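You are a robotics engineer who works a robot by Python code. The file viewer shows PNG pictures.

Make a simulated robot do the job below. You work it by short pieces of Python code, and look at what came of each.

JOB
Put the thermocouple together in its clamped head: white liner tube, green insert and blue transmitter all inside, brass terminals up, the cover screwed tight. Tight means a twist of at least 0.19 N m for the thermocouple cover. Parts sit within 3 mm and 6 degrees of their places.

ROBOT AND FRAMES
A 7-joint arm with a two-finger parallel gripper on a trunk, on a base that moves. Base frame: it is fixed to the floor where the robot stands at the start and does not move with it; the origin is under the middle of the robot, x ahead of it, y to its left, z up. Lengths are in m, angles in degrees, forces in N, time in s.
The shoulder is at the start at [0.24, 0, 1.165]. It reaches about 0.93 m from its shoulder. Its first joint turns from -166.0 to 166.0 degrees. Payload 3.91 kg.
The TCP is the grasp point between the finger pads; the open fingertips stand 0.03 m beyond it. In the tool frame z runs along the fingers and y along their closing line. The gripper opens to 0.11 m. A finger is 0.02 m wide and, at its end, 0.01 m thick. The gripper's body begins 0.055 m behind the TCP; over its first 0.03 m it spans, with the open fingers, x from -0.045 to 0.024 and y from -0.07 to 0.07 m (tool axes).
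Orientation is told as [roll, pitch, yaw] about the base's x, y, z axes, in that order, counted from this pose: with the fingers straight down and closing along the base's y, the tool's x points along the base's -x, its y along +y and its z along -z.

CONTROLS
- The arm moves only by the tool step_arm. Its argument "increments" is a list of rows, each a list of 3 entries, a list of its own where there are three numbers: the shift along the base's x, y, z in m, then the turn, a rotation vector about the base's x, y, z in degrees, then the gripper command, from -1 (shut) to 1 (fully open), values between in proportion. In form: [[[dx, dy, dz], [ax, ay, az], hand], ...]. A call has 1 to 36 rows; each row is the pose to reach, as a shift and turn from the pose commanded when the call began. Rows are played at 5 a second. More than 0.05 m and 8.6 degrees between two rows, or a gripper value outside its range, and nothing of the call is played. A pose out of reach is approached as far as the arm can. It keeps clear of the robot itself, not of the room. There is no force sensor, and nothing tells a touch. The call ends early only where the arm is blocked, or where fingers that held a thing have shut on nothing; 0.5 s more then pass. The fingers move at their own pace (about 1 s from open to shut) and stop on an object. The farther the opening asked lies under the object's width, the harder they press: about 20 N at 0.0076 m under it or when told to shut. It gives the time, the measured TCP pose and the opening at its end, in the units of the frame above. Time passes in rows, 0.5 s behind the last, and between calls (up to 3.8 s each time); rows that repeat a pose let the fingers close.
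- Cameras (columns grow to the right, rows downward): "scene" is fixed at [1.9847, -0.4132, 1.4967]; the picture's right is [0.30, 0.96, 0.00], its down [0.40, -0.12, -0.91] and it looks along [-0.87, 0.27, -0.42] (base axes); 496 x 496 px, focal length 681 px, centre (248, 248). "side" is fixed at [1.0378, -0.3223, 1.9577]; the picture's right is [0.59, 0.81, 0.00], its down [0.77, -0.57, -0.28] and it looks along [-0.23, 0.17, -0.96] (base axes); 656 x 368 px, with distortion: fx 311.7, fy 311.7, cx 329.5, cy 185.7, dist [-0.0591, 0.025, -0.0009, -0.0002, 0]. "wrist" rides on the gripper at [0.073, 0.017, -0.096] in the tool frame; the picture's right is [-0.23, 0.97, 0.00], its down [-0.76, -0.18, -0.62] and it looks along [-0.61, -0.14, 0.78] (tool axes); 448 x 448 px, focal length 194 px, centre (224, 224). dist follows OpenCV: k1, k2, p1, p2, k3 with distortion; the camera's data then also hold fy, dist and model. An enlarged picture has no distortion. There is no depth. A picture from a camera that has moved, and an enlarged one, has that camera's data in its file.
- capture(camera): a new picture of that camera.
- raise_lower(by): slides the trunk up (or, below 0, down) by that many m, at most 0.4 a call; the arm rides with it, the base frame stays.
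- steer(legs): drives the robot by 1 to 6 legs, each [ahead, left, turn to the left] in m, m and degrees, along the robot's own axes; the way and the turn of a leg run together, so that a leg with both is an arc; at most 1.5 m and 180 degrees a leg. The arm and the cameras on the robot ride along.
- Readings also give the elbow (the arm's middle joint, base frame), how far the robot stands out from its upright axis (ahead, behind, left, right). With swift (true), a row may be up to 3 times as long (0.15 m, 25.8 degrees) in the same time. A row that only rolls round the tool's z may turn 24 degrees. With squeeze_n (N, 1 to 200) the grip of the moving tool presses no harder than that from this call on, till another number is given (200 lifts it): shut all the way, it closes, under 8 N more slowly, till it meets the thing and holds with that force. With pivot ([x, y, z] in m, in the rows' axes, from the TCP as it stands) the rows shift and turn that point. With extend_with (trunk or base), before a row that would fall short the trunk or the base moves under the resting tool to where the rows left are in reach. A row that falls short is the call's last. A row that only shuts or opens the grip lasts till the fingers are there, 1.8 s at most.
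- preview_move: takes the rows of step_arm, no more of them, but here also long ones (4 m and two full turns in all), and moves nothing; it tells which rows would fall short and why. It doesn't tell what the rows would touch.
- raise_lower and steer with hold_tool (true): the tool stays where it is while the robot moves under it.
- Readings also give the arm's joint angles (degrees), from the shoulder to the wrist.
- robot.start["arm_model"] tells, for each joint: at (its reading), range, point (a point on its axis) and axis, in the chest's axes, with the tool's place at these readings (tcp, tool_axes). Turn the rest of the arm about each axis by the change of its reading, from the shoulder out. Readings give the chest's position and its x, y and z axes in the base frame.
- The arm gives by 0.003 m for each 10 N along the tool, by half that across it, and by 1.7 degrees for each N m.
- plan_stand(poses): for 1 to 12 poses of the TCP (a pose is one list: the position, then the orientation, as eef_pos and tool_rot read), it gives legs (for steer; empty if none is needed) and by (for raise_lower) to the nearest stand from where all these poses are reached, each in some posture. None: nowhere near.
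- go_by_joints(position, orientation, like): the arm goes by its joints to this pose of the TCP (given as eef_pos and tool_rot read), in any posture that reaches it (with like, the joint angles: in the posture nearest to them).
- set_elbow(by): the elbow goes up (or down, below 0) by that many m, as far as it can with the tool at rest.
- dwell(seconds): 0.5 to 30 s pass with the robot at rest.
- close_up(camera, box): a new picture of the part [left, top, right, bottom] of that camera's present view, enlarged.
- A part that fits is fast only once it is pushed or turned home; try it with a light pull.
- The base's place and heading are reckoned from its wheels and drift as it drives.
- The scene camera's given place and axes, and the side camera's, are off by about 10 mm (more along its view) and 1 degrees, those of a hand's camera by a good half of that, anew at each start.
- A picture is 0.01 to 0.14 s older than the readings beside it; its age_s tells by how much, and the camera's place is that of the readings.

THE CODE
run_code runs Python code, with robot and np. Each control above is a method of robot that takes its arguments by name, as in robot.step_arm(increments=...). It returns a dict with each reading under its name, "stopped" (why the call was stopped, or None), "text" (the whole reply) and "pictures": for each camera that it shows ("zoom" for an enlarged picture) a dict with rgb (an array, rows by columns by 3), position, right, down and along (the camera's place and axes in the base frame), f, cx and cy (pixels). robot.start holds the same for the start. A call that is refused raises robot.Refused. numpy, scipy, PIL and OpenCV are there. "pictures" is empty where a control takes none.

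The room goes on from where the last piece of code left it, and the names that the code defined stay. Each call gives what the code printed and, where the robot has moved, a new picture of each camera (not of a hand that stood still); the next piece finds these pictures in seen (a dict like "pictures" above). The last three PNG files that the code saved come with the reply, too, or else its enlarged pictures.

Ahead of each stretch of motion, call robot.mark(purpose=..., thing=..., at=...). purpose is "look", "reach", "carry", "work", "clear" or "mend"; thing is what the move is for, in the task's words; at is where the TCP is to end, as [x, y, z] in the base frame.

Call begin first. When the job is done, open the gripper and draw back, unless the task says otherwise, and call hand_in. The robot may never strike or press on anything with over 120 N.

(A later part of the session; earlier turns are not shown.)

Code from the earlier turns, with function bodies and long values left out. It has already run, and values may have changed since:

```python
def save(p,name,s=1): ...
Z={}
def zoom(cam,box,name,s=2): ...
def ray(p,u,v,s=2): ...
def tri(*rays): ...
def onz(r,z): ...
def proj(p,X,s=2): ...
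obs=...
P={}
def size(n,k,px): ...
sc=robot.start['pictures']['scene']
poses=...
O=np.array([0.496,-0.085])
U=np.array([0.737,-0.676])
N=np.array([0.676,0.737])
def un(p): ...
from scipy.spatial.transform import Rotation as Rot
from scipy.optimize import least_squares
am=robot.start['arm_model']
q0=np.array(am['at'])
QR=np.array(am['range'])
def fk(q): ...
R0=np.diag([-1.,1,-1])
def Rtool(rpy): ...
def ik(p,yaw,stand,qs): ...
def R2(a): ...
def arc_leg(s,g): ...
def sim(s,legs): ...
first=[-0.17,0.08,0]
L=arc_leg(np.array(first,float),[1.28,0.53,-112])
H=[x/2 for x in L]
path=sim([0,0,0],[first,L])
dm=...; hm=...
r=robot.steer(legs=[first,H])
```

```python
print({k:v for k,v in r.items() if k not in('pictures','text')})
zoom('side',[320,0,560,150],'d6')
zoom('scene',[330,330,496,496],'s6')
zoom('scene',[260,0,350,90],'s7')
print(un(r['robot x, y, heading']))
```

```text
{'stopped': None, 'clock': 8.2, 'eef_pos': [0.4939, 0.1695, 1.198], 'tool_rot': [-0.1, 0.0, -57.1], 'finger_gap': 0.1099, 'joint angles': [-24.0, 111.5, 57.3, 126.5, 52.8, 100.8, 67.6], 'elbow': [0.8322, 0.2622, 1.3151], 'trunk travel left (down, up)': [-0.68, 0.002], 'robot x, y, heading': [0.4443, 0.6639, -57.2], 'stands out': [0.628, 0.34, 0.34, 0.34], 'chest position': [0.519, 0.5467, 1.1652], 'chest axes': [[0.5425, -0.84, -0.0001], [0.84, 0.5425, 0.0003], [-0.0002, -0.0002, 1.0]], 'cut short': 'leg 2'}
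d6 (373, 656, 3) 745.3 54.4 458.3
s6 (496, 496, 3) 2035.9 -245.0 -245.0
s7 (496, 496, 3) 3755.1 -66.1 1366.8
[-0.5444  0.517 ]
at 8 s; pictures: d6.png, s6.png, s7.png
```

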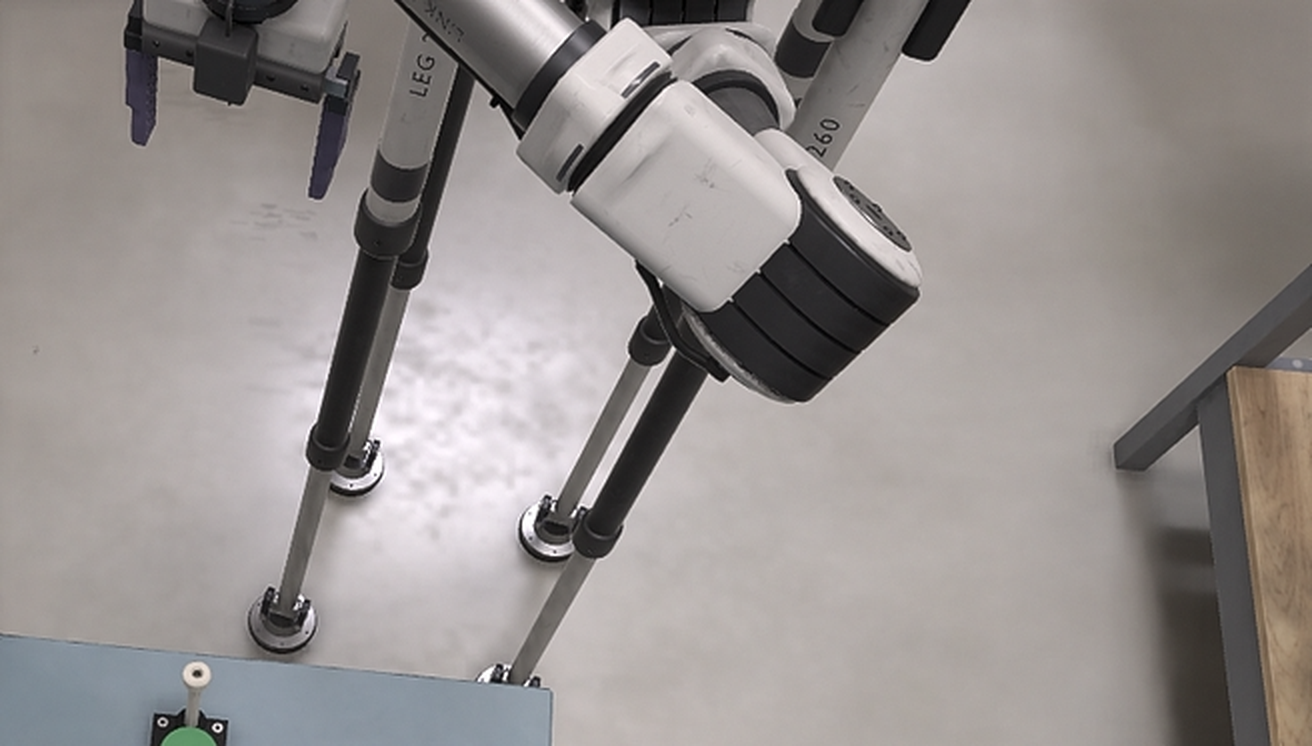

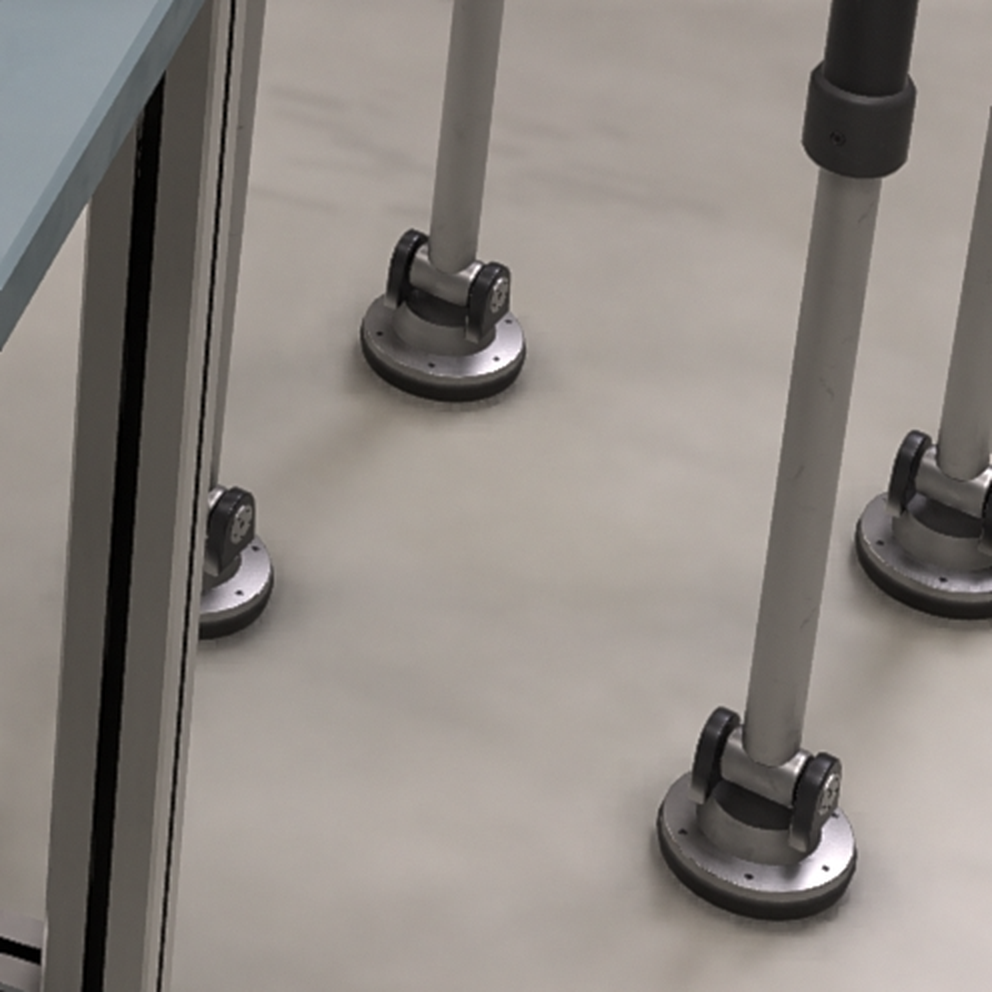

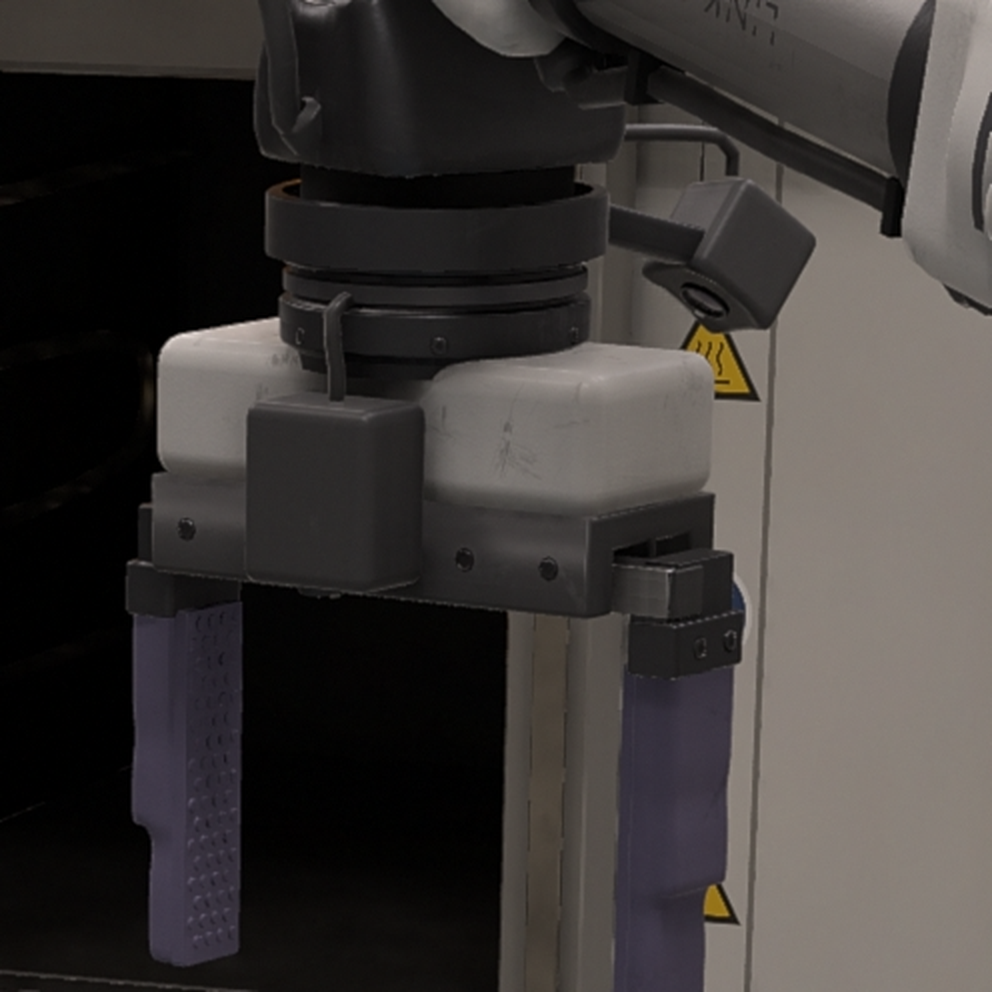

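```python
s=np.array(r['robot x, y, heading']);via=np.r_[O-0.28*U+0.88*N,-85];g=np.array([1.28,0.53,-112])
legs=[arc_leg(s,via),arc_leg(via,g)];print(legs)
print(min(np.hypot(min(un(x)[0],0),max(un(x)[1]-0.49,0)) for x in sim(s,legs)))
r=robot.steer(legs=legs);print(r['text'])
```

```text
[[0.0590274034563887, 0.449693073322392, -27.799999999999997], [0.16344475079380613, 0.4280232579390125, -27.0]]
0.4685761065077665
clock: 15.6
eef_pos: [0.9207, 0.2092, 1.1989]
tool_rot: [-0.1, 0.0, -110.8]
finger_gap: 0.1099
joint angles: [-24.0, 111.5, 57.2, 126.5, 52.8, 100.8, 67.6]
elbow: [1.1943, -0.0112, 1.3134]
trunk travel left (down, up): [-0.68, 0.002]
robot x, y, heading: [1.295, 0.5427, -110.9]
stands out: [0.628, 0.34, 0.34, 0.34]
chest position: [1.2416, 0.4118, 1.1655]
chest axes: [[-0.3559, -0.9345, 0.0], [0.9345, -0.3559, -0.0009], [0.0008, -0.0003, 1.0]]
at 16 s; pictures: scene, wrist, side
```

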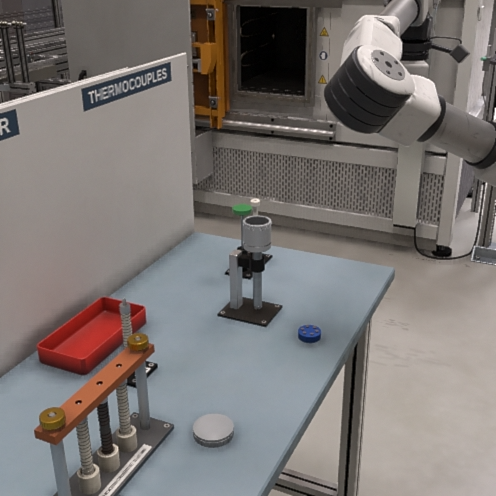

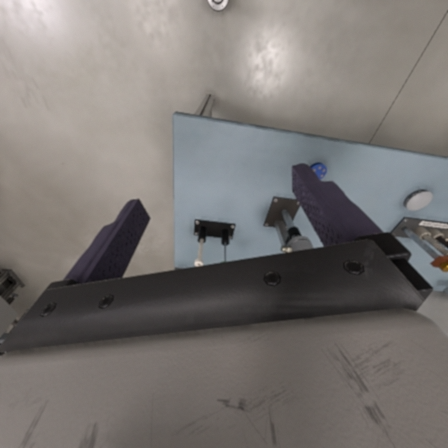

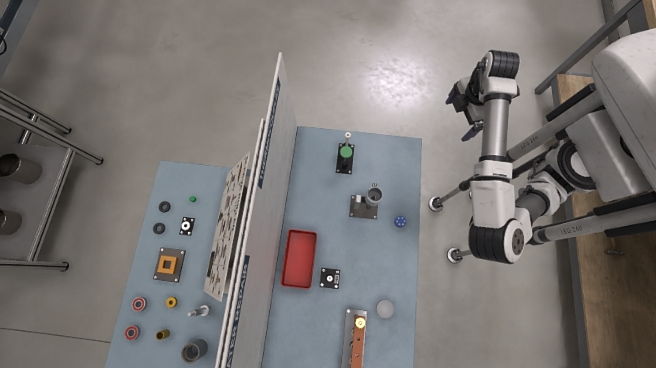

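```python
cur=r
def zoom(cam,box,name,s=2,sv=True):
    z=robot.close_up(camera=cam,box=box)['pictures']['zoom']; z['cam']=cam; z['tcp']=np.array(cur['eef_pos']); z['rpy']=np.array(cur['tool_rot']); z['gap']=cur['finger_gap']; Z[name]=z
    if sv: save(z,name+'.png',s)
    return z
for n in Z: Z[n]['cam']='scene' if n[0] in 'sa' else 'side'
z=zoom('wrist',[178,200,253,275],'w1');print({k:v for k,v in z.items() if k!='rgb'})
zoom('wrist',[250,185,325,260],'w2')
zoom('side',[420,80,530,150],'d7')
```

```text
{'position': array([0.9625, 0.2709, 1.2946]), 'right': array([ 0.8298, -0.5581, -0.0003]), 'down': array([-0.4368, -0.6497,  0.6222]), 'along': array([-0.3474, -0.5162, -0.7829]), 'f': 1161.2, 'cx': 274.8, 'cy': 143.4, 'age_s': 0.037, 'cam': 'wrist', 'tcp': array([0.9207, 0.2092, 1.1989]), 'rpy': array([  -0.1,    0. , -110.8]), 'gap': 0.1099}
at 16 s; pictures: w1.png, w2.png, d7.png
```

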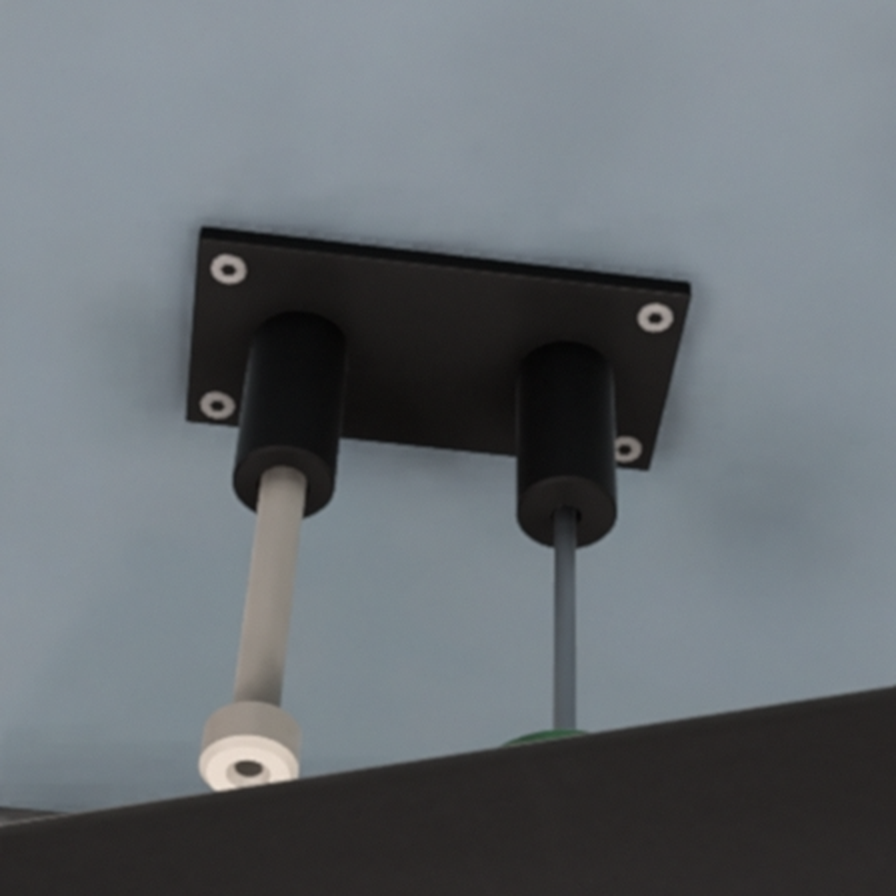

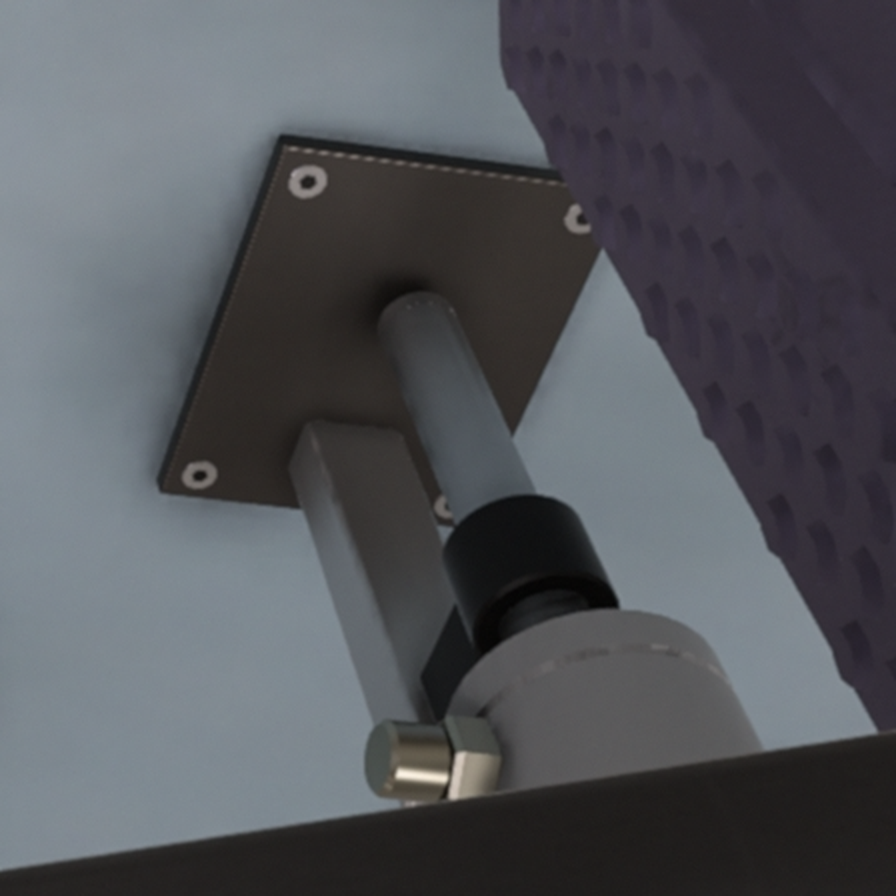

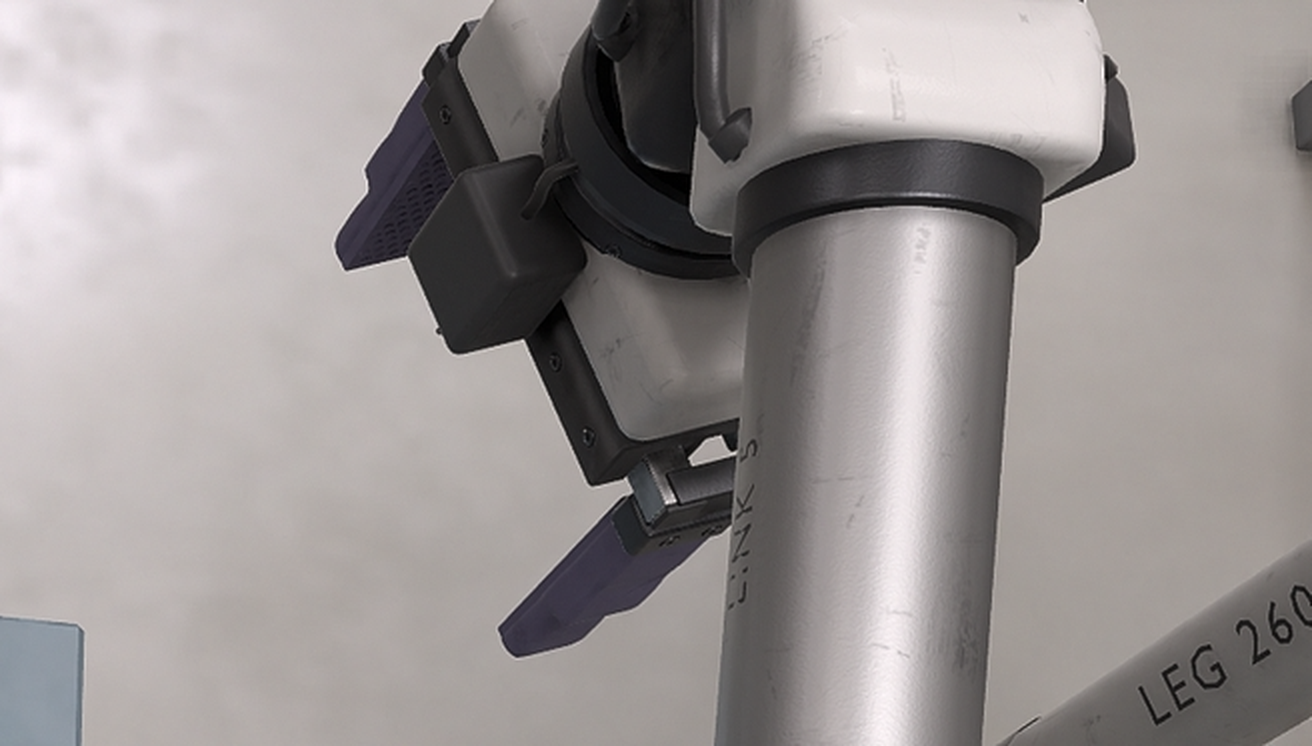

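```python
import cv2
OBS={k:list(v) for k,v in obs.items()}
def add(k,*o): OBS.setdefault(k,[]).extend(o)
add('rackA',('w1',228,269));add('rackB',('w1',655,317));add('rackC',('w1',625,449));add('rackD',('w1',217,405),('d1',269,245))
OBS['rackC']=[o for o in OBS['rackC'] if o[0]!='a']
add('scrA',('w2',584,218));add('scrB',('w2',452,508));add('scrC',('w2',308,181),('s3',322,425));add('scrD',('w2',199,475),('d2',332,266))
add('liner',('w1',248,770))
z=Z['w1'];Rt=Rtool(z['rpy'])
CT=Rt.T@(z['position']-z['tcp']);CR=Rt.T@np.c_[z['right'],z['down'],z['along']];print(CT,CR)
TOBS={}  # features fixed on the tool: name -> list of (pic,u,v)
TPRI={}
def cam(n,c=None):
    c=CAL if c is None else c
    p=Z[n] if isinstance(n,str) else n
    i={'scene':0,'side':6,'wrist':12}[p['cam']]
    Rc=np.c_[p['right'],p['down'],p['along']];pos=p['position']+Rc@c[i:i+3];Rc=Rc@Rot.from_rotvec(c[i+3:i+6]).as_matrix()
    if i<12:
        D=Rot.from_rotvec([0,0,c[20]]).as_matrix();c0=np.array([1.29,.54,0]);pos=D@(pos-c0)+c0+[c[18],c[19],0];Rc=D@Rc
    q=dict(p);q.update(position=pos,right=Rc[:,0],down=Rc[:,1],along=Rc[:,2]);return q
SIG=np.r_[[.008,.008,.015],[.012]*3,[.008,.008,.015],[.012]*3,[.004,.004,.008],[.007]*3,.03,.03,.03]
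CAL=np.zeros(21)
def BA(extra=None,verbose=True):
    global CAL,COV
    ks=[k for k in OBS if len(OBS[k])>1];ts=list(TOBS)
    x0=np.r_[CAL,np.concatenate([tri(*[ray(cam(o[0]),o[1],o[2]) for o in OBS[k]])[0] for k in ks]+[np.array(TPRI[k][0],float) for k in ts])]
    names=set(o[0] for k in ks for o in OBS[k])|set(o[0] for k in ts for o in TOBS[k])
    def f(x,lab=False):
        c=x[:21];X=x[21:].reshape(-1,3);res=[c/SIG];C={n:cam(n,c) for n in names};L=[]
        for k,p in zip(ks,X):
            for o in OBS[k]:
                e=proj(C[o[0]],p)-o[1:3];res.append(e/(o[3] if len(o)>3 else 1.5));L.append((k,o[0],e))
        for k,p in zip(ts,X[len(ks):]):
            res.append((p-TPRI[k][0])/TPRI[k][1])
            for o in TOBS[k]:
                z=Z[o[0]];w=z['tcp']+Rtool(z['rpy'])@(p+np.array([0,TPRI[k][2]*z['gap']/2,0]))
                e=proj(C[o[0]],w)-o[1:3];res.append(e/(o[3] if len(o)>3 else 2));L.append((k,o[0],e))
        if extra: res.append(np.atleast_1d(extra(dict(zip(ks+ts,X)),c)))
        return L if lab else np.concatenate(res)
    s=least_squares(f,x0,x_scale=0.001);CAL=s.x[:21];COV=np.linalg.inv(s.jac.T@s.jac);sd=np.sqrt(np.diag(COV))
    for i,k in enumerate(ks+ts):
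        P[k]=s.x[21+3*i:24+3*i]
        if verbose: print(k,P[k],(sd[21+3*i:24+3*i]*1000).round(1))
    print('cal',CAL,'\nsd',sd[:21],'cost',s.cost)
    print([(k,n,e.round(1).tolist()) for k,n,e in f(s.x,True) if np.abs(e).max()>2.5])
def flat(D,c):
    zs=np.array([D[k][2] for k in D if k[:3] in('scr','rac')]);return (zs-zs.mean())/0.0002
BA(flat)
zoom('wrist',[100,180,175,255],'w3');zoom('wrist',[275,150,350,225],'w4')
```

```text
[ 0.0725  0.017  -0.0957] [[-0.2271 -0.7625 -0.6059]
 [ 0.9739 -0.1787 -0.1401]
 [-0.0014 -0.6219  0.7831]]
liner [ 0.7052 -0.002   0.9856] [6.7 6.8 7.2]
green [ 0.7533 -0.0461  0.9923] [6.3 7.1 7.2]
head [ 0.9316 -0.0725  1.0367] [5.5 7.2 6.7]
blue [ 1.0403 -0.0108  0.859 ] [5.5 6.6 8.5]
cover [ 1.238  -0.2404  0.8583] [6.7 8.8 8.6]
scrA [ 0.9727 -0.0736  0.8515] [5.6 7.1 8.6]
scrB [ 0.9156 -0.1363  0.8515] [5.8 7.7 8.6]
rackA [0.7053 0.0275 0.8515] [6.9 6.6 8.6]
rackB [ 0.7828 -0.043   0.8515] [6.3 7.  8.6]
rackC [ 0.7529 -0.0757  0.8515] [6.6 7.4 8.6]
rackD [ 0.6754 -0.0051  0.8515] [7.3 7.  8.6]
scrC [ 0.9254 -0.0302  0.8515] [5.5 6.8 8.6]
scrD [ 0.8683 -0.0925  0.8515] [5.9 7.4 8.6]
cal [-0.0006 -0.0012 -0.0018  0.0022  0.0008  0.0091  0.0007  0.0013  0.0019
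  0.0043 -0.0029 -0.0023 -0.0003 -0.      0.0004  0.0013  0.001   0.0002
  0.0149 -0.0088 -0.0017] 
sd [0.0065 0.0058 0.012  0.0022 0.0066 0.0049 0.0067 0.0073 0.0089 0.0051
 0.0057 0.0064 0.004  0.0039 0.0065 0.0045 0.0057 0.006  0.0111 0.0116
 0.01  ] cost 2.42338897585399
[]
at 16 s; pictures: w3.png, w4.png
```

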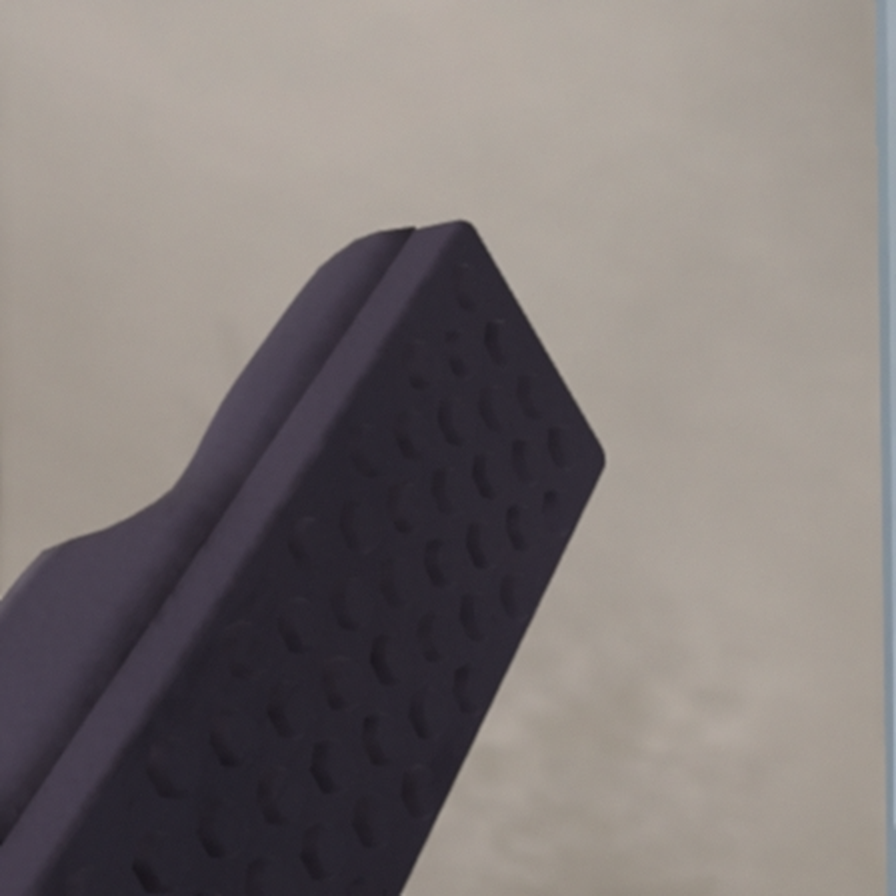

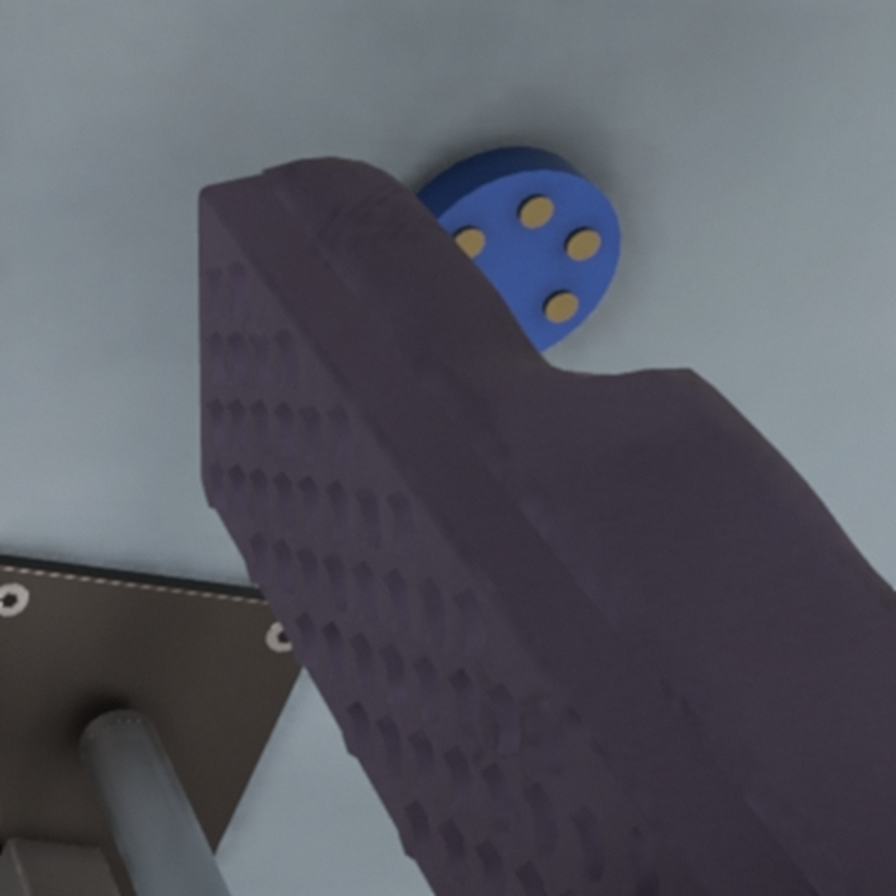

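```python
TOBS.update(fLn=[('w3',468,217,3)],fLf=[('w3',608,461,3)],fRn=[('w4',198,187,3)],fRf=[('w4',202,487,4)])
TPRI.update(fLn=([.01,0,.03],.0007,-1),fLf=([-.01,0,.03],.0007,-1),fRn=([.01,0,.03],.0007,1),fRf=([-.01,0,.03],.0007,1))
def ext(D,c):
    a=D['fLn'];return np.r_[flat(D,c),(D['fLf']*[-1,1,1]-a)/1e-4,(D['fRn']*[1,-1,1]-a)/1e-4,(D['fRf']*[-1,-1,1]-a)/1e-4]
BA(ext)
CMD=dict(p=np.array(cur['eef_pos']),R=Rtool(cur['tool_rot']),g=1.0)
def gv(w): return float(np.clip(w/0.055-1,-1,1))
def plan(wps,rpy=None,g=None,v=0.16,n=None,blend=0.03,gspan=(0,0.8),rspan=(0,1),wmax=7.5):
    pts=[CMD['p']]+[np.array(w,float) for w in wps];path=[pts[0]]
    for i in range(1,len(pts)-1):
        a,b,c=pts[i-1:i+2];la=np.linalg.norm(b-a);lc=np.linalg.norm(c-b);d=min(blend,la*.5,lc*.5)
        s=b+(a-b)*d/la;e=b+(c-b)*d/lc
        path+=[(1-t)**2*s+2*t*(1-t)*b+t*t*e for t in np.linspace(0,1,12)]
    path=np.array(path+[pts[-1]]);S=np.r_[0,np.cumsum(np.linalg.norm(np.diff(path,axis=0),axis=1)+1e-9)]
    rv=np.zeros(3) if rpy is None else Rot.from_matrix(Rtool(rpy)@CMD['R'].T).as_rotvec(degrees=True)
    if n is None: n=int(max(2,np.ceil(S[-1]/v*5*1.25)+1,np.ceil(np.linalg.norm(rv)*1.5/wmax/(rspan[1]-rspan[0]))))
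    n=min(n,36);rows=[]
    for i in range(1,n+1):
        t=i/n;s=t*t*(3-2*t)
        p=np.array([np.interp(s*S[-1],S,path[:,j]) for j in range(3)])
        tr=np.clip((t-rspan[0])/(rspan[1]-rspan[0]),0,1);sr=tr*tr*(3-2*tr)
        gg=CMD['g'] if g is None else CMD['g']+(g-CMD['g'])*np.clip((t-gspan[0])/(gspan[1]-gspan[0]),0,1)
        rows.append([(p-CMD['p']).round(5).tolist(),(rv*sr).round(3).tolist(),float(np.clip(gg,-1,1))])
    return rows
def run(rows,**kw):
    global cur
    cur=robot.step_arm(increments=rows,**kw);print(cur['text'])
    CMD['p']=CMD['p']+rows[-1][0];CMD['R']=Rot.from_rotvec(rows[-1][1],degrees=True).as_matrix()@CMD['R'];CMD['g']=rows[-1][2]
    print('stopped',cur['stopped'],'cmd',CMD['p'],Rot.from_matrix(CMD['R']@R0).as_euler('xyz',degrees=True),'err mm',((np.array(cur['eef_pos'])-CMD['p'])*1000).round(1))
    return cur
rows=plan([P['liner']+[0.01,0.01,0.14],P['liner']+[0,0,0.07]],rpy=[0,0,-108],g=gv(0.045),blend=0.06)
print(len(rows),robot.preview_move(increments=rows)['text'])
```

```text
liner [ 0.7102 -0.0087  0.9851] [4.1 3.8 4.3]
green [ 0.7584 -0.0527  0.9918] [3.5 4.4 4.3]
head [ 0.9365 -0.0786  1.0362] [2.  4.7 3.8]
blue [ 1.0451 -0.0169  0.8588] [2.3 3.9 6. ]
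cover [ 1.2431 -0.2459  0.8582] [3.9 6.6 6.2]
scrA [ 0.9777 -0.0798  0.8512] [2.1 4.6 6. ]
scrB [ 0.9208 -0.1426  0.8512] [2.3 5.4 6. ]
rackA [0.7104 0.0206 0.8512] [4.4 3.4 6. ]
rackB [ 0.7879 -0.0497  0.8512] [3.4 4.3 6. ]
rackC [ 0.7582 -0.0824  0.8512] [3.8 4.7 6. ]
rackD [ 0.6807 -0.012   0.8512] [4.8 3.9 6. ]
scrC [ 0.9304 -0.0366  0.8512] [2.1 4.1 6. ]
scrD [ 0.8734 -0.0989  0.8512] [2.6 4.9 6. ]
fLn [ 0.0096 -0.0001  0.03  ] [0.1 0.3 0.4]
fLf [-0.0096 -0.0001  0.03  ] [0.1 0.4 0.4]
fRn [0.0096 0.0001 0.03  ] [0.1 0.4 0.4]
fRf [-0.0096  0.0001  0.03  ] [0.1 0.3 0.4]
cal [-0.0007 -0.0007 -0.0015  0.002   0.0006  0.0092  0.0006  0.0016  0.0029
  0.0033 -0.0027 -0.0023  0.006   0.0018  0.003   0.0011  0.0039 -0.0013
  0.0178 -0.0136  0.0002] 
sd [0.0065 0.0044 0.0119 0.0022 0.0066 0.0049 0.0067 0.0073 0.008  0.005
 0.0056 0.0064 0.0008 0.0007 0.001  0.0044 0.0047 0.0019 0.0104 0.0101
 0.0073] cost 4.653062452463023
[]
16 every row is in reach
at 16 s; pictures: scene, wrist, side
```

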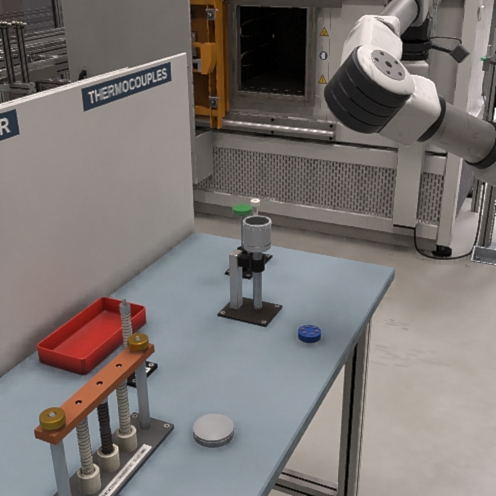

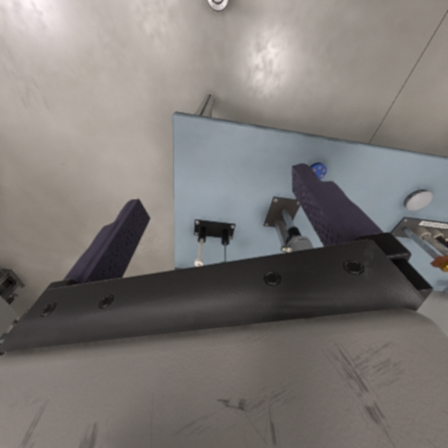

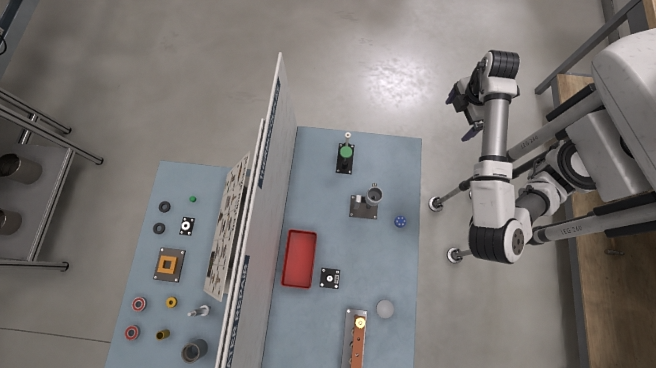

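```python
robot.mark(purpose='reach',thing='white liner tube',at=(P['liner']+[0,0,0.02]).round(3).tolist())
run(rows)
def look(camn,X,name,w=None,sv=True,s=2):
    base={'scene':dict(robot.start['pictures']['scene'],cam='scene'),'side':dict(robot.start['pictures']['side'],cam='side')}
    if camn=='wrist':
        Rt=Rtool(cur['tool_rot']);Rc=Rt@CR
        p=dict(position=np.array(cur['eef_pos'])+Rt@CT,right=Rc[:,0],down=Rc[:,1],along=Rc[:,2],f=194.4,cx=224,cy=224,cam='wrist')
    else: p=base[camn]
    u,v=proj(cam(p),X,1);W,Hh={'scene':(496,496),'side':(656,368),'wrist':(448,448)}[camn]
    w=w or int(np.ceil(W/6));h=int(round(w*Hh/W))
    l=int(np.clip(u-w/2,0,W-w));t=int(np.clip(v-h/2,0,Hh-h))
    return zoom(camn,[l,t,l+w,t+h],name,s=s,sv=sv)
look('wrist',P['liner'],'w5',w=150);look('scene',P['liner']+[0,0,.045],'s8');look('side',P['liner']+[0,0,.06],'d8')
```

```text
clock: 19.0
eef_pos: [0.71, -0.0071, 1.0543]
tool_rot: [0.0, -0.1, -108.0]
finger_gap: 0.0451
joint angles: [-4.1, 98.7, 86.2, 78.7, 82.3, 95.3, 102.1]
elbow: [1.0689, -0.0109, 1.2233]
joints allow a turn about the tool's z of: [70.0, -280.0]
trunk travel left (down, up): [-0.68, 0.002]
robot x, y, heading: [1.2947, 0.543, -110.9]
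stands out: [0.768, 0.34, 0.34, 0.404]
chest position: [1.2407, 0.4122, 1.166]
chest axes: [[-0.3556, -0.9346, 0.0], [0.9346, -0.3556, 0.0], [0.0, -0.0001, 1.0]]
stopped None cmd [ 0.7102 -0.0087  1.0551] [  -0.0004    0.0001 -108.    ] err mm [-0.2  1.6 -0.8]
at 19 s; pictures: scene, wrist, side, w5.png, s8.png, d8.png
```

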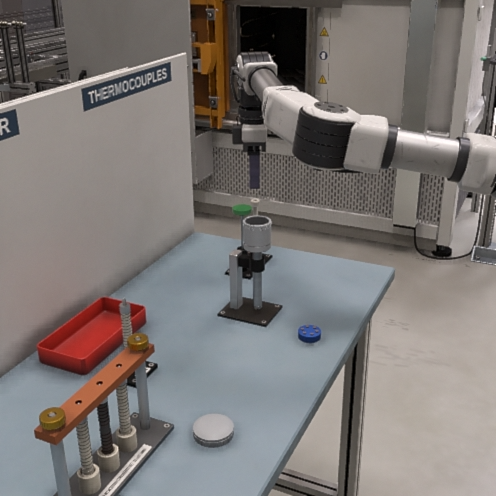

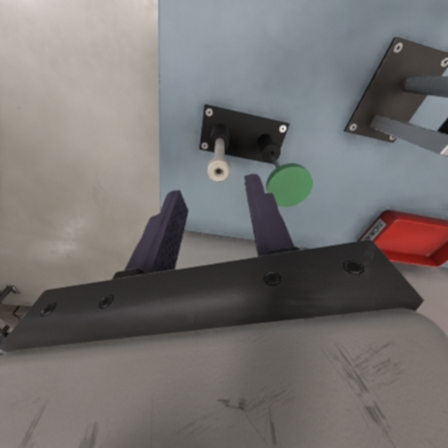

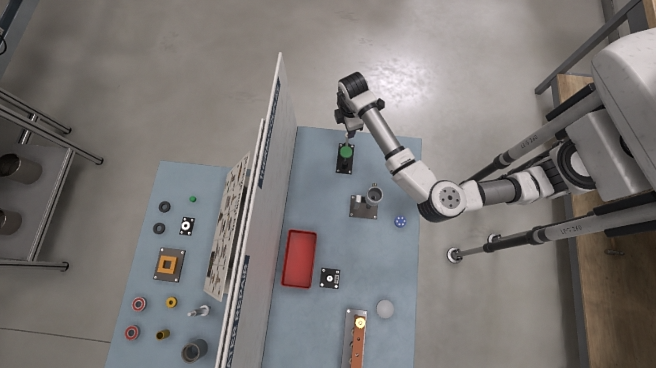

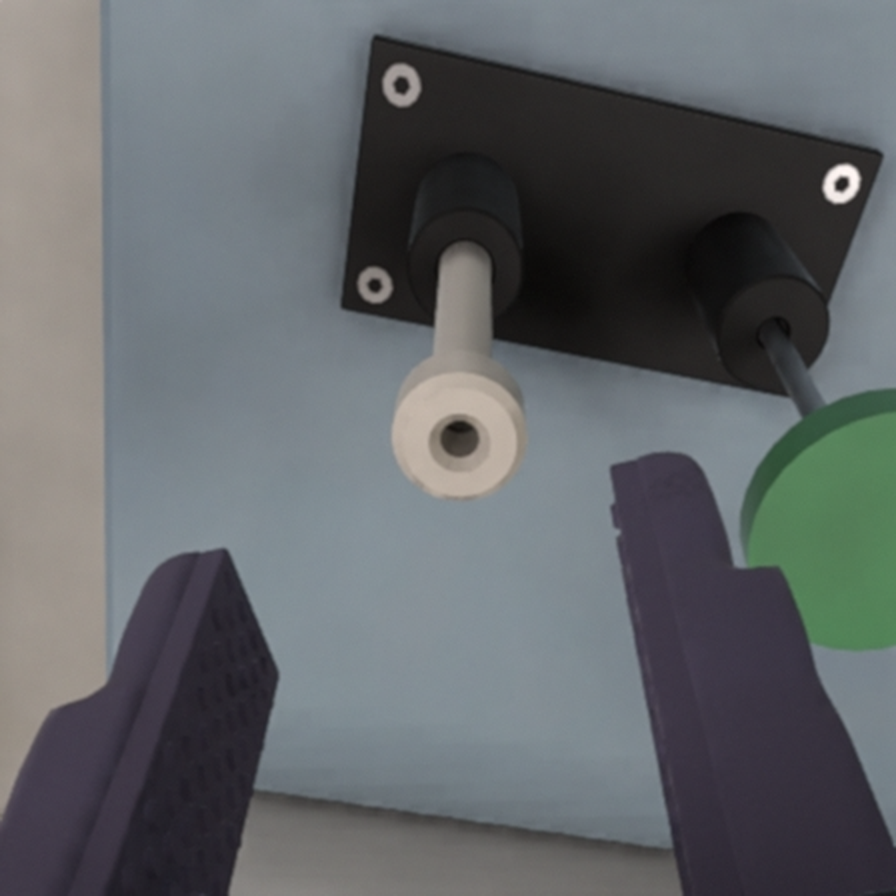

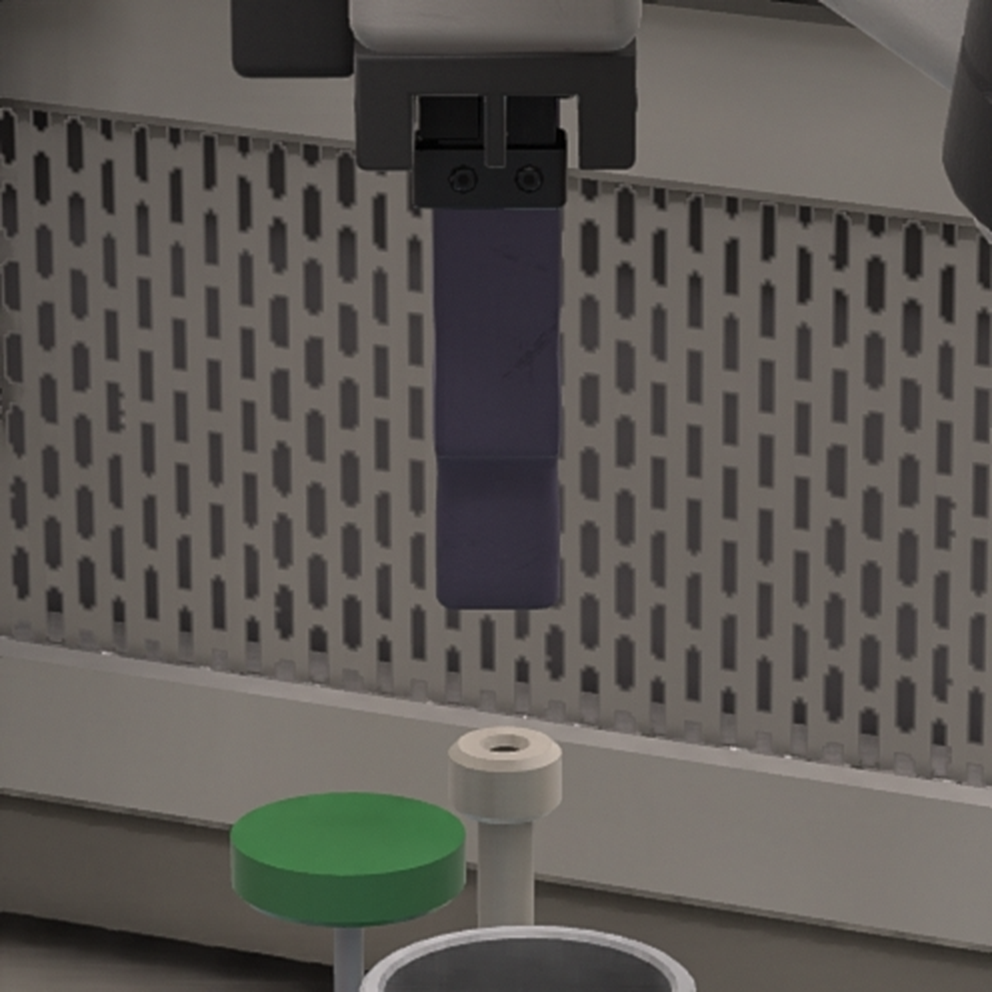

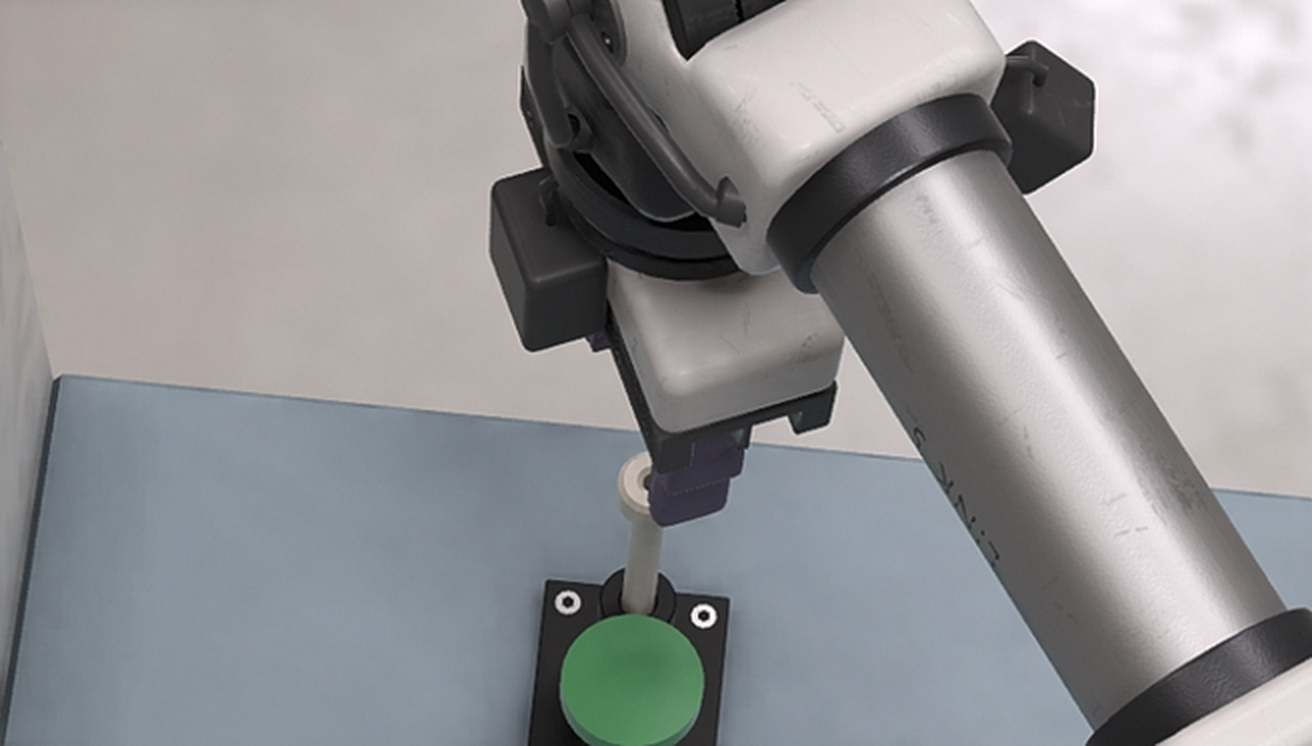

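```python
look('wrist',P['green']+[0,0,-.03],'w6',w=90);zoom('wrist',[335,30,448,143],'w7');look('wrist',P['liner']+[0,0,-.03],'w8')
```

```text
at 19 s; pictures: w6.png, w7.png, w8.png
```

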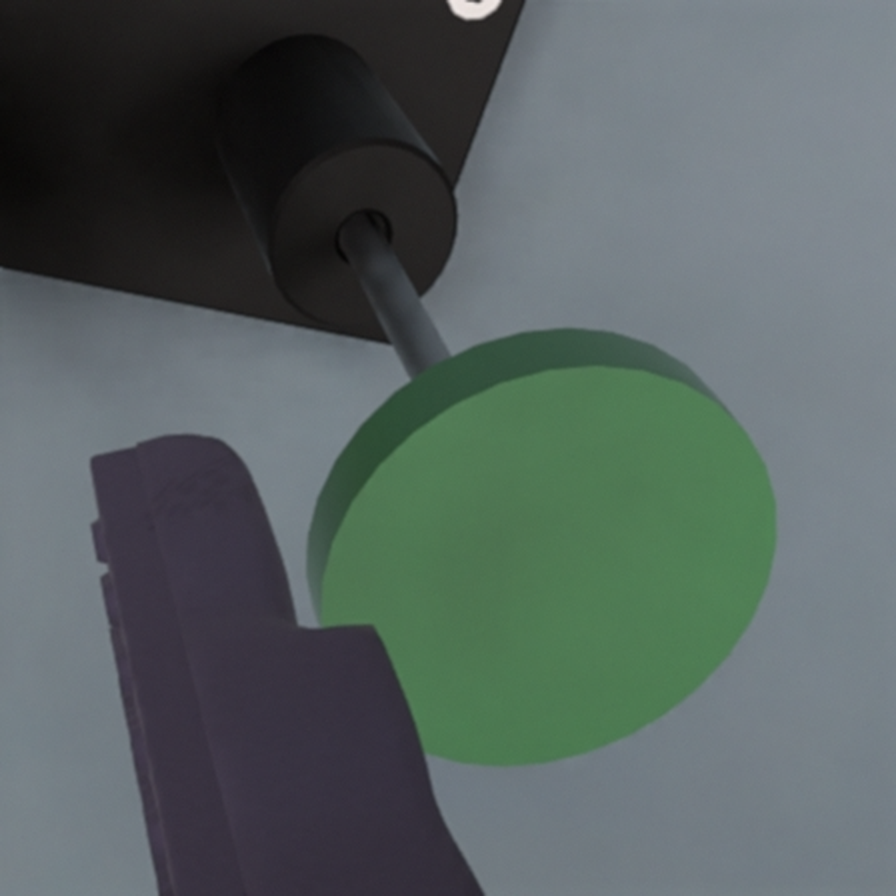

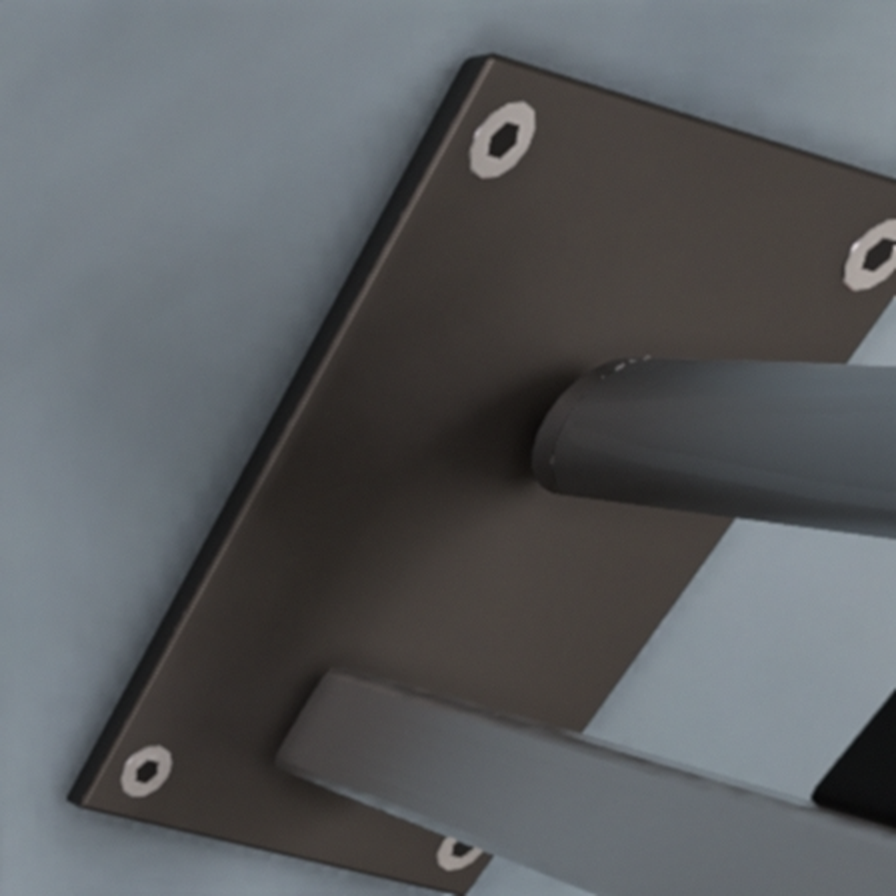

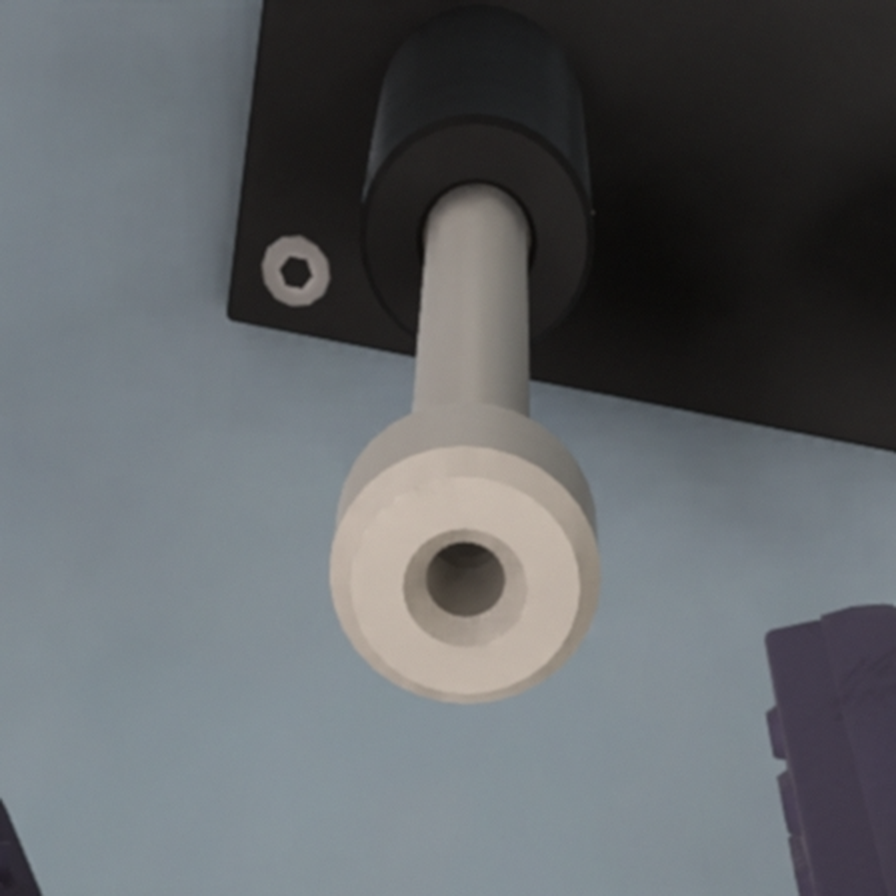

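```python
add('rackA',('w5',401.5,85));add('rackB',('w5',841.5,184));add('rackD',('w8',296,271.5,2.5))
add('scrA',('w7',879,256,3));add('scrC',('w7',503,140,3));add('scrD',('w7',147,771,3));add('scrB',('w7',462,847,3))
add('liner',('w8',465,586,2.5),('s8',505,744));add('green',('w6',548,566,4))
add('holdG',('w6',364,236,3),('w1',567,512),('d1',319,442),('s1',381,688))
add('holdL',('w8',478,240,3),('w1',284,482),('d1',339,244))
TOBS['fLn'].append(('w5',226,547,2));TOBS['fLf'].append(('w5',280,674,2));TOBS['fRn'].append(('w8',765,633,3))
TOBS['tipR']=[('s8',498.5,609),('d8',694,518)];TPRI['tipR']=([0,0.008,.0295],np.array([.0002,.002,.0007]),1)
TOBS['blkR']=[('s8',495.5,180)];TPRI['blkR']=([0,0.02,-.048],np.array([.0002,.01,.01]),1)
BA(ext)
def sz(n,X,px): c=cam(n);return px/2/c['f']*((X-c['position'])@c['along'])
print('cap',sz('w8',P['liner']-[0,0,.0015],270),'chamfer',sz('w8',P['liner'],124),'hole',sz('w8',P['liner']-[0,0,.002],78))
print('cap h',sz('s8',P['liner'],60)/np.cos(np.radians(21)),'green h',sz('s8',P['green'],51)/np.cos(np.radians(21)))
```

```text
liner [ 0.7124 -0.0071  0.9887] [0.2 0.2 0.6]
green [ 0.7607 -0.0504  0.995 ] [0.3 0.3 0.6]
head [ 0.9378 -0.0763  1.0391] [0.8 0.5 0.8]
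blue [ 1.0455 -0.0151  0.8628] [0.8 0.8 0.9]
cover [ 1.2426 -0.2424  0.8625] [1.1 1.1 1.1]
scrA [ 0.9786 -0.0777  0.8556] [0.5 0.6 0.7]
scrB [ 0.9221 -0.1401  0.8556] [0.5 0.6 0.7]
rackA [0.7126 0.0221 0.8555] [0.4 0.4 0.7]
rackB [ 0.7897 -0.0479  0.8555] [0.4 0.4 0.7]
rackC [ 0.7601 -0.0805  0.8555] [0.5 0.5 0.7]
rackD [ 0.6829 -0.0105  0.8556] [0.4 0.4 0.7]
scrC [ 0.9315 -0.0347  0.8555] [0.5 0.5 0.7]
scrD [ 0.8749 -0.0968  0.8555] [0.4 0.5 0.7]
holdG [ 0.7611 -0.0515  0.9046] [0.3 0.3 0.7]
holdL [ 0.7122 -0.0072  0.9042] [0.4 0.4 0.9]
fLn [ 0.0097 -0.001   0.03  ] [0.1 0.2 0.3]
fLf [-0.0097 -0.0009  0.03  ] [0.1 0.2 0.3]
fRn [0.0097 0.0009 0.0299] [0.1 0.2 0.3]
fRf [-0.0096  0.001   0.03  ] [0.1 0.2 0.3]
tipR [0.     0.01   0.0296] [0.2 0.7 0.5]
blkR [-0.0001  0.0199 -0.0494] [0.2 9.6 2.9]
cal [-0.0013 -0.0013  0.0053  0.0035 -0.      0.0105  0.0021  0.0033  0.0044
  0.0041 -0.0045 -0.0025  0.0063  0.0014  0.0007 -0.001   0.0046 -0.0015
  0.0178 -0.0092  0.0009] 
sd [0.0065 0.0037 0.0074 0.002  0.0062 0.0033 0.0063 0.0066 0.0029 0.0033
 0.0033 0.0064 0.0002 0.0003 0.0005 0.001  0.0009 0.0016 0.0092 0.0063
 0.0069] cost 54.05286020032885
[('liner', 'w8', [-0.7, -2.9]), ('green', 'w6', [-0.7, 7.6]), ('fLn', 'w3', [-3.8, 8.4]), ('fLn', 'w5', [4.8, -6.4]), ('fLf', 'w3', [-3.9, 4.6]), ('fLf', 'w5', [3.7, -5.7]), ('fRn', 'w4', [-3.5, 10.0]), ('fRn', 'w8', [3.8, -12.6]), ('fRf', 'w4', [-2.9, 5.9])]
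cap 0.02006107536743283 chamfer 0.009150817468495814 hole 0.005808509238637192
cap h 0.011356239620074612 green h 0.009276056944485635
at 19 s; pictures: none, as the robot has not moved
```

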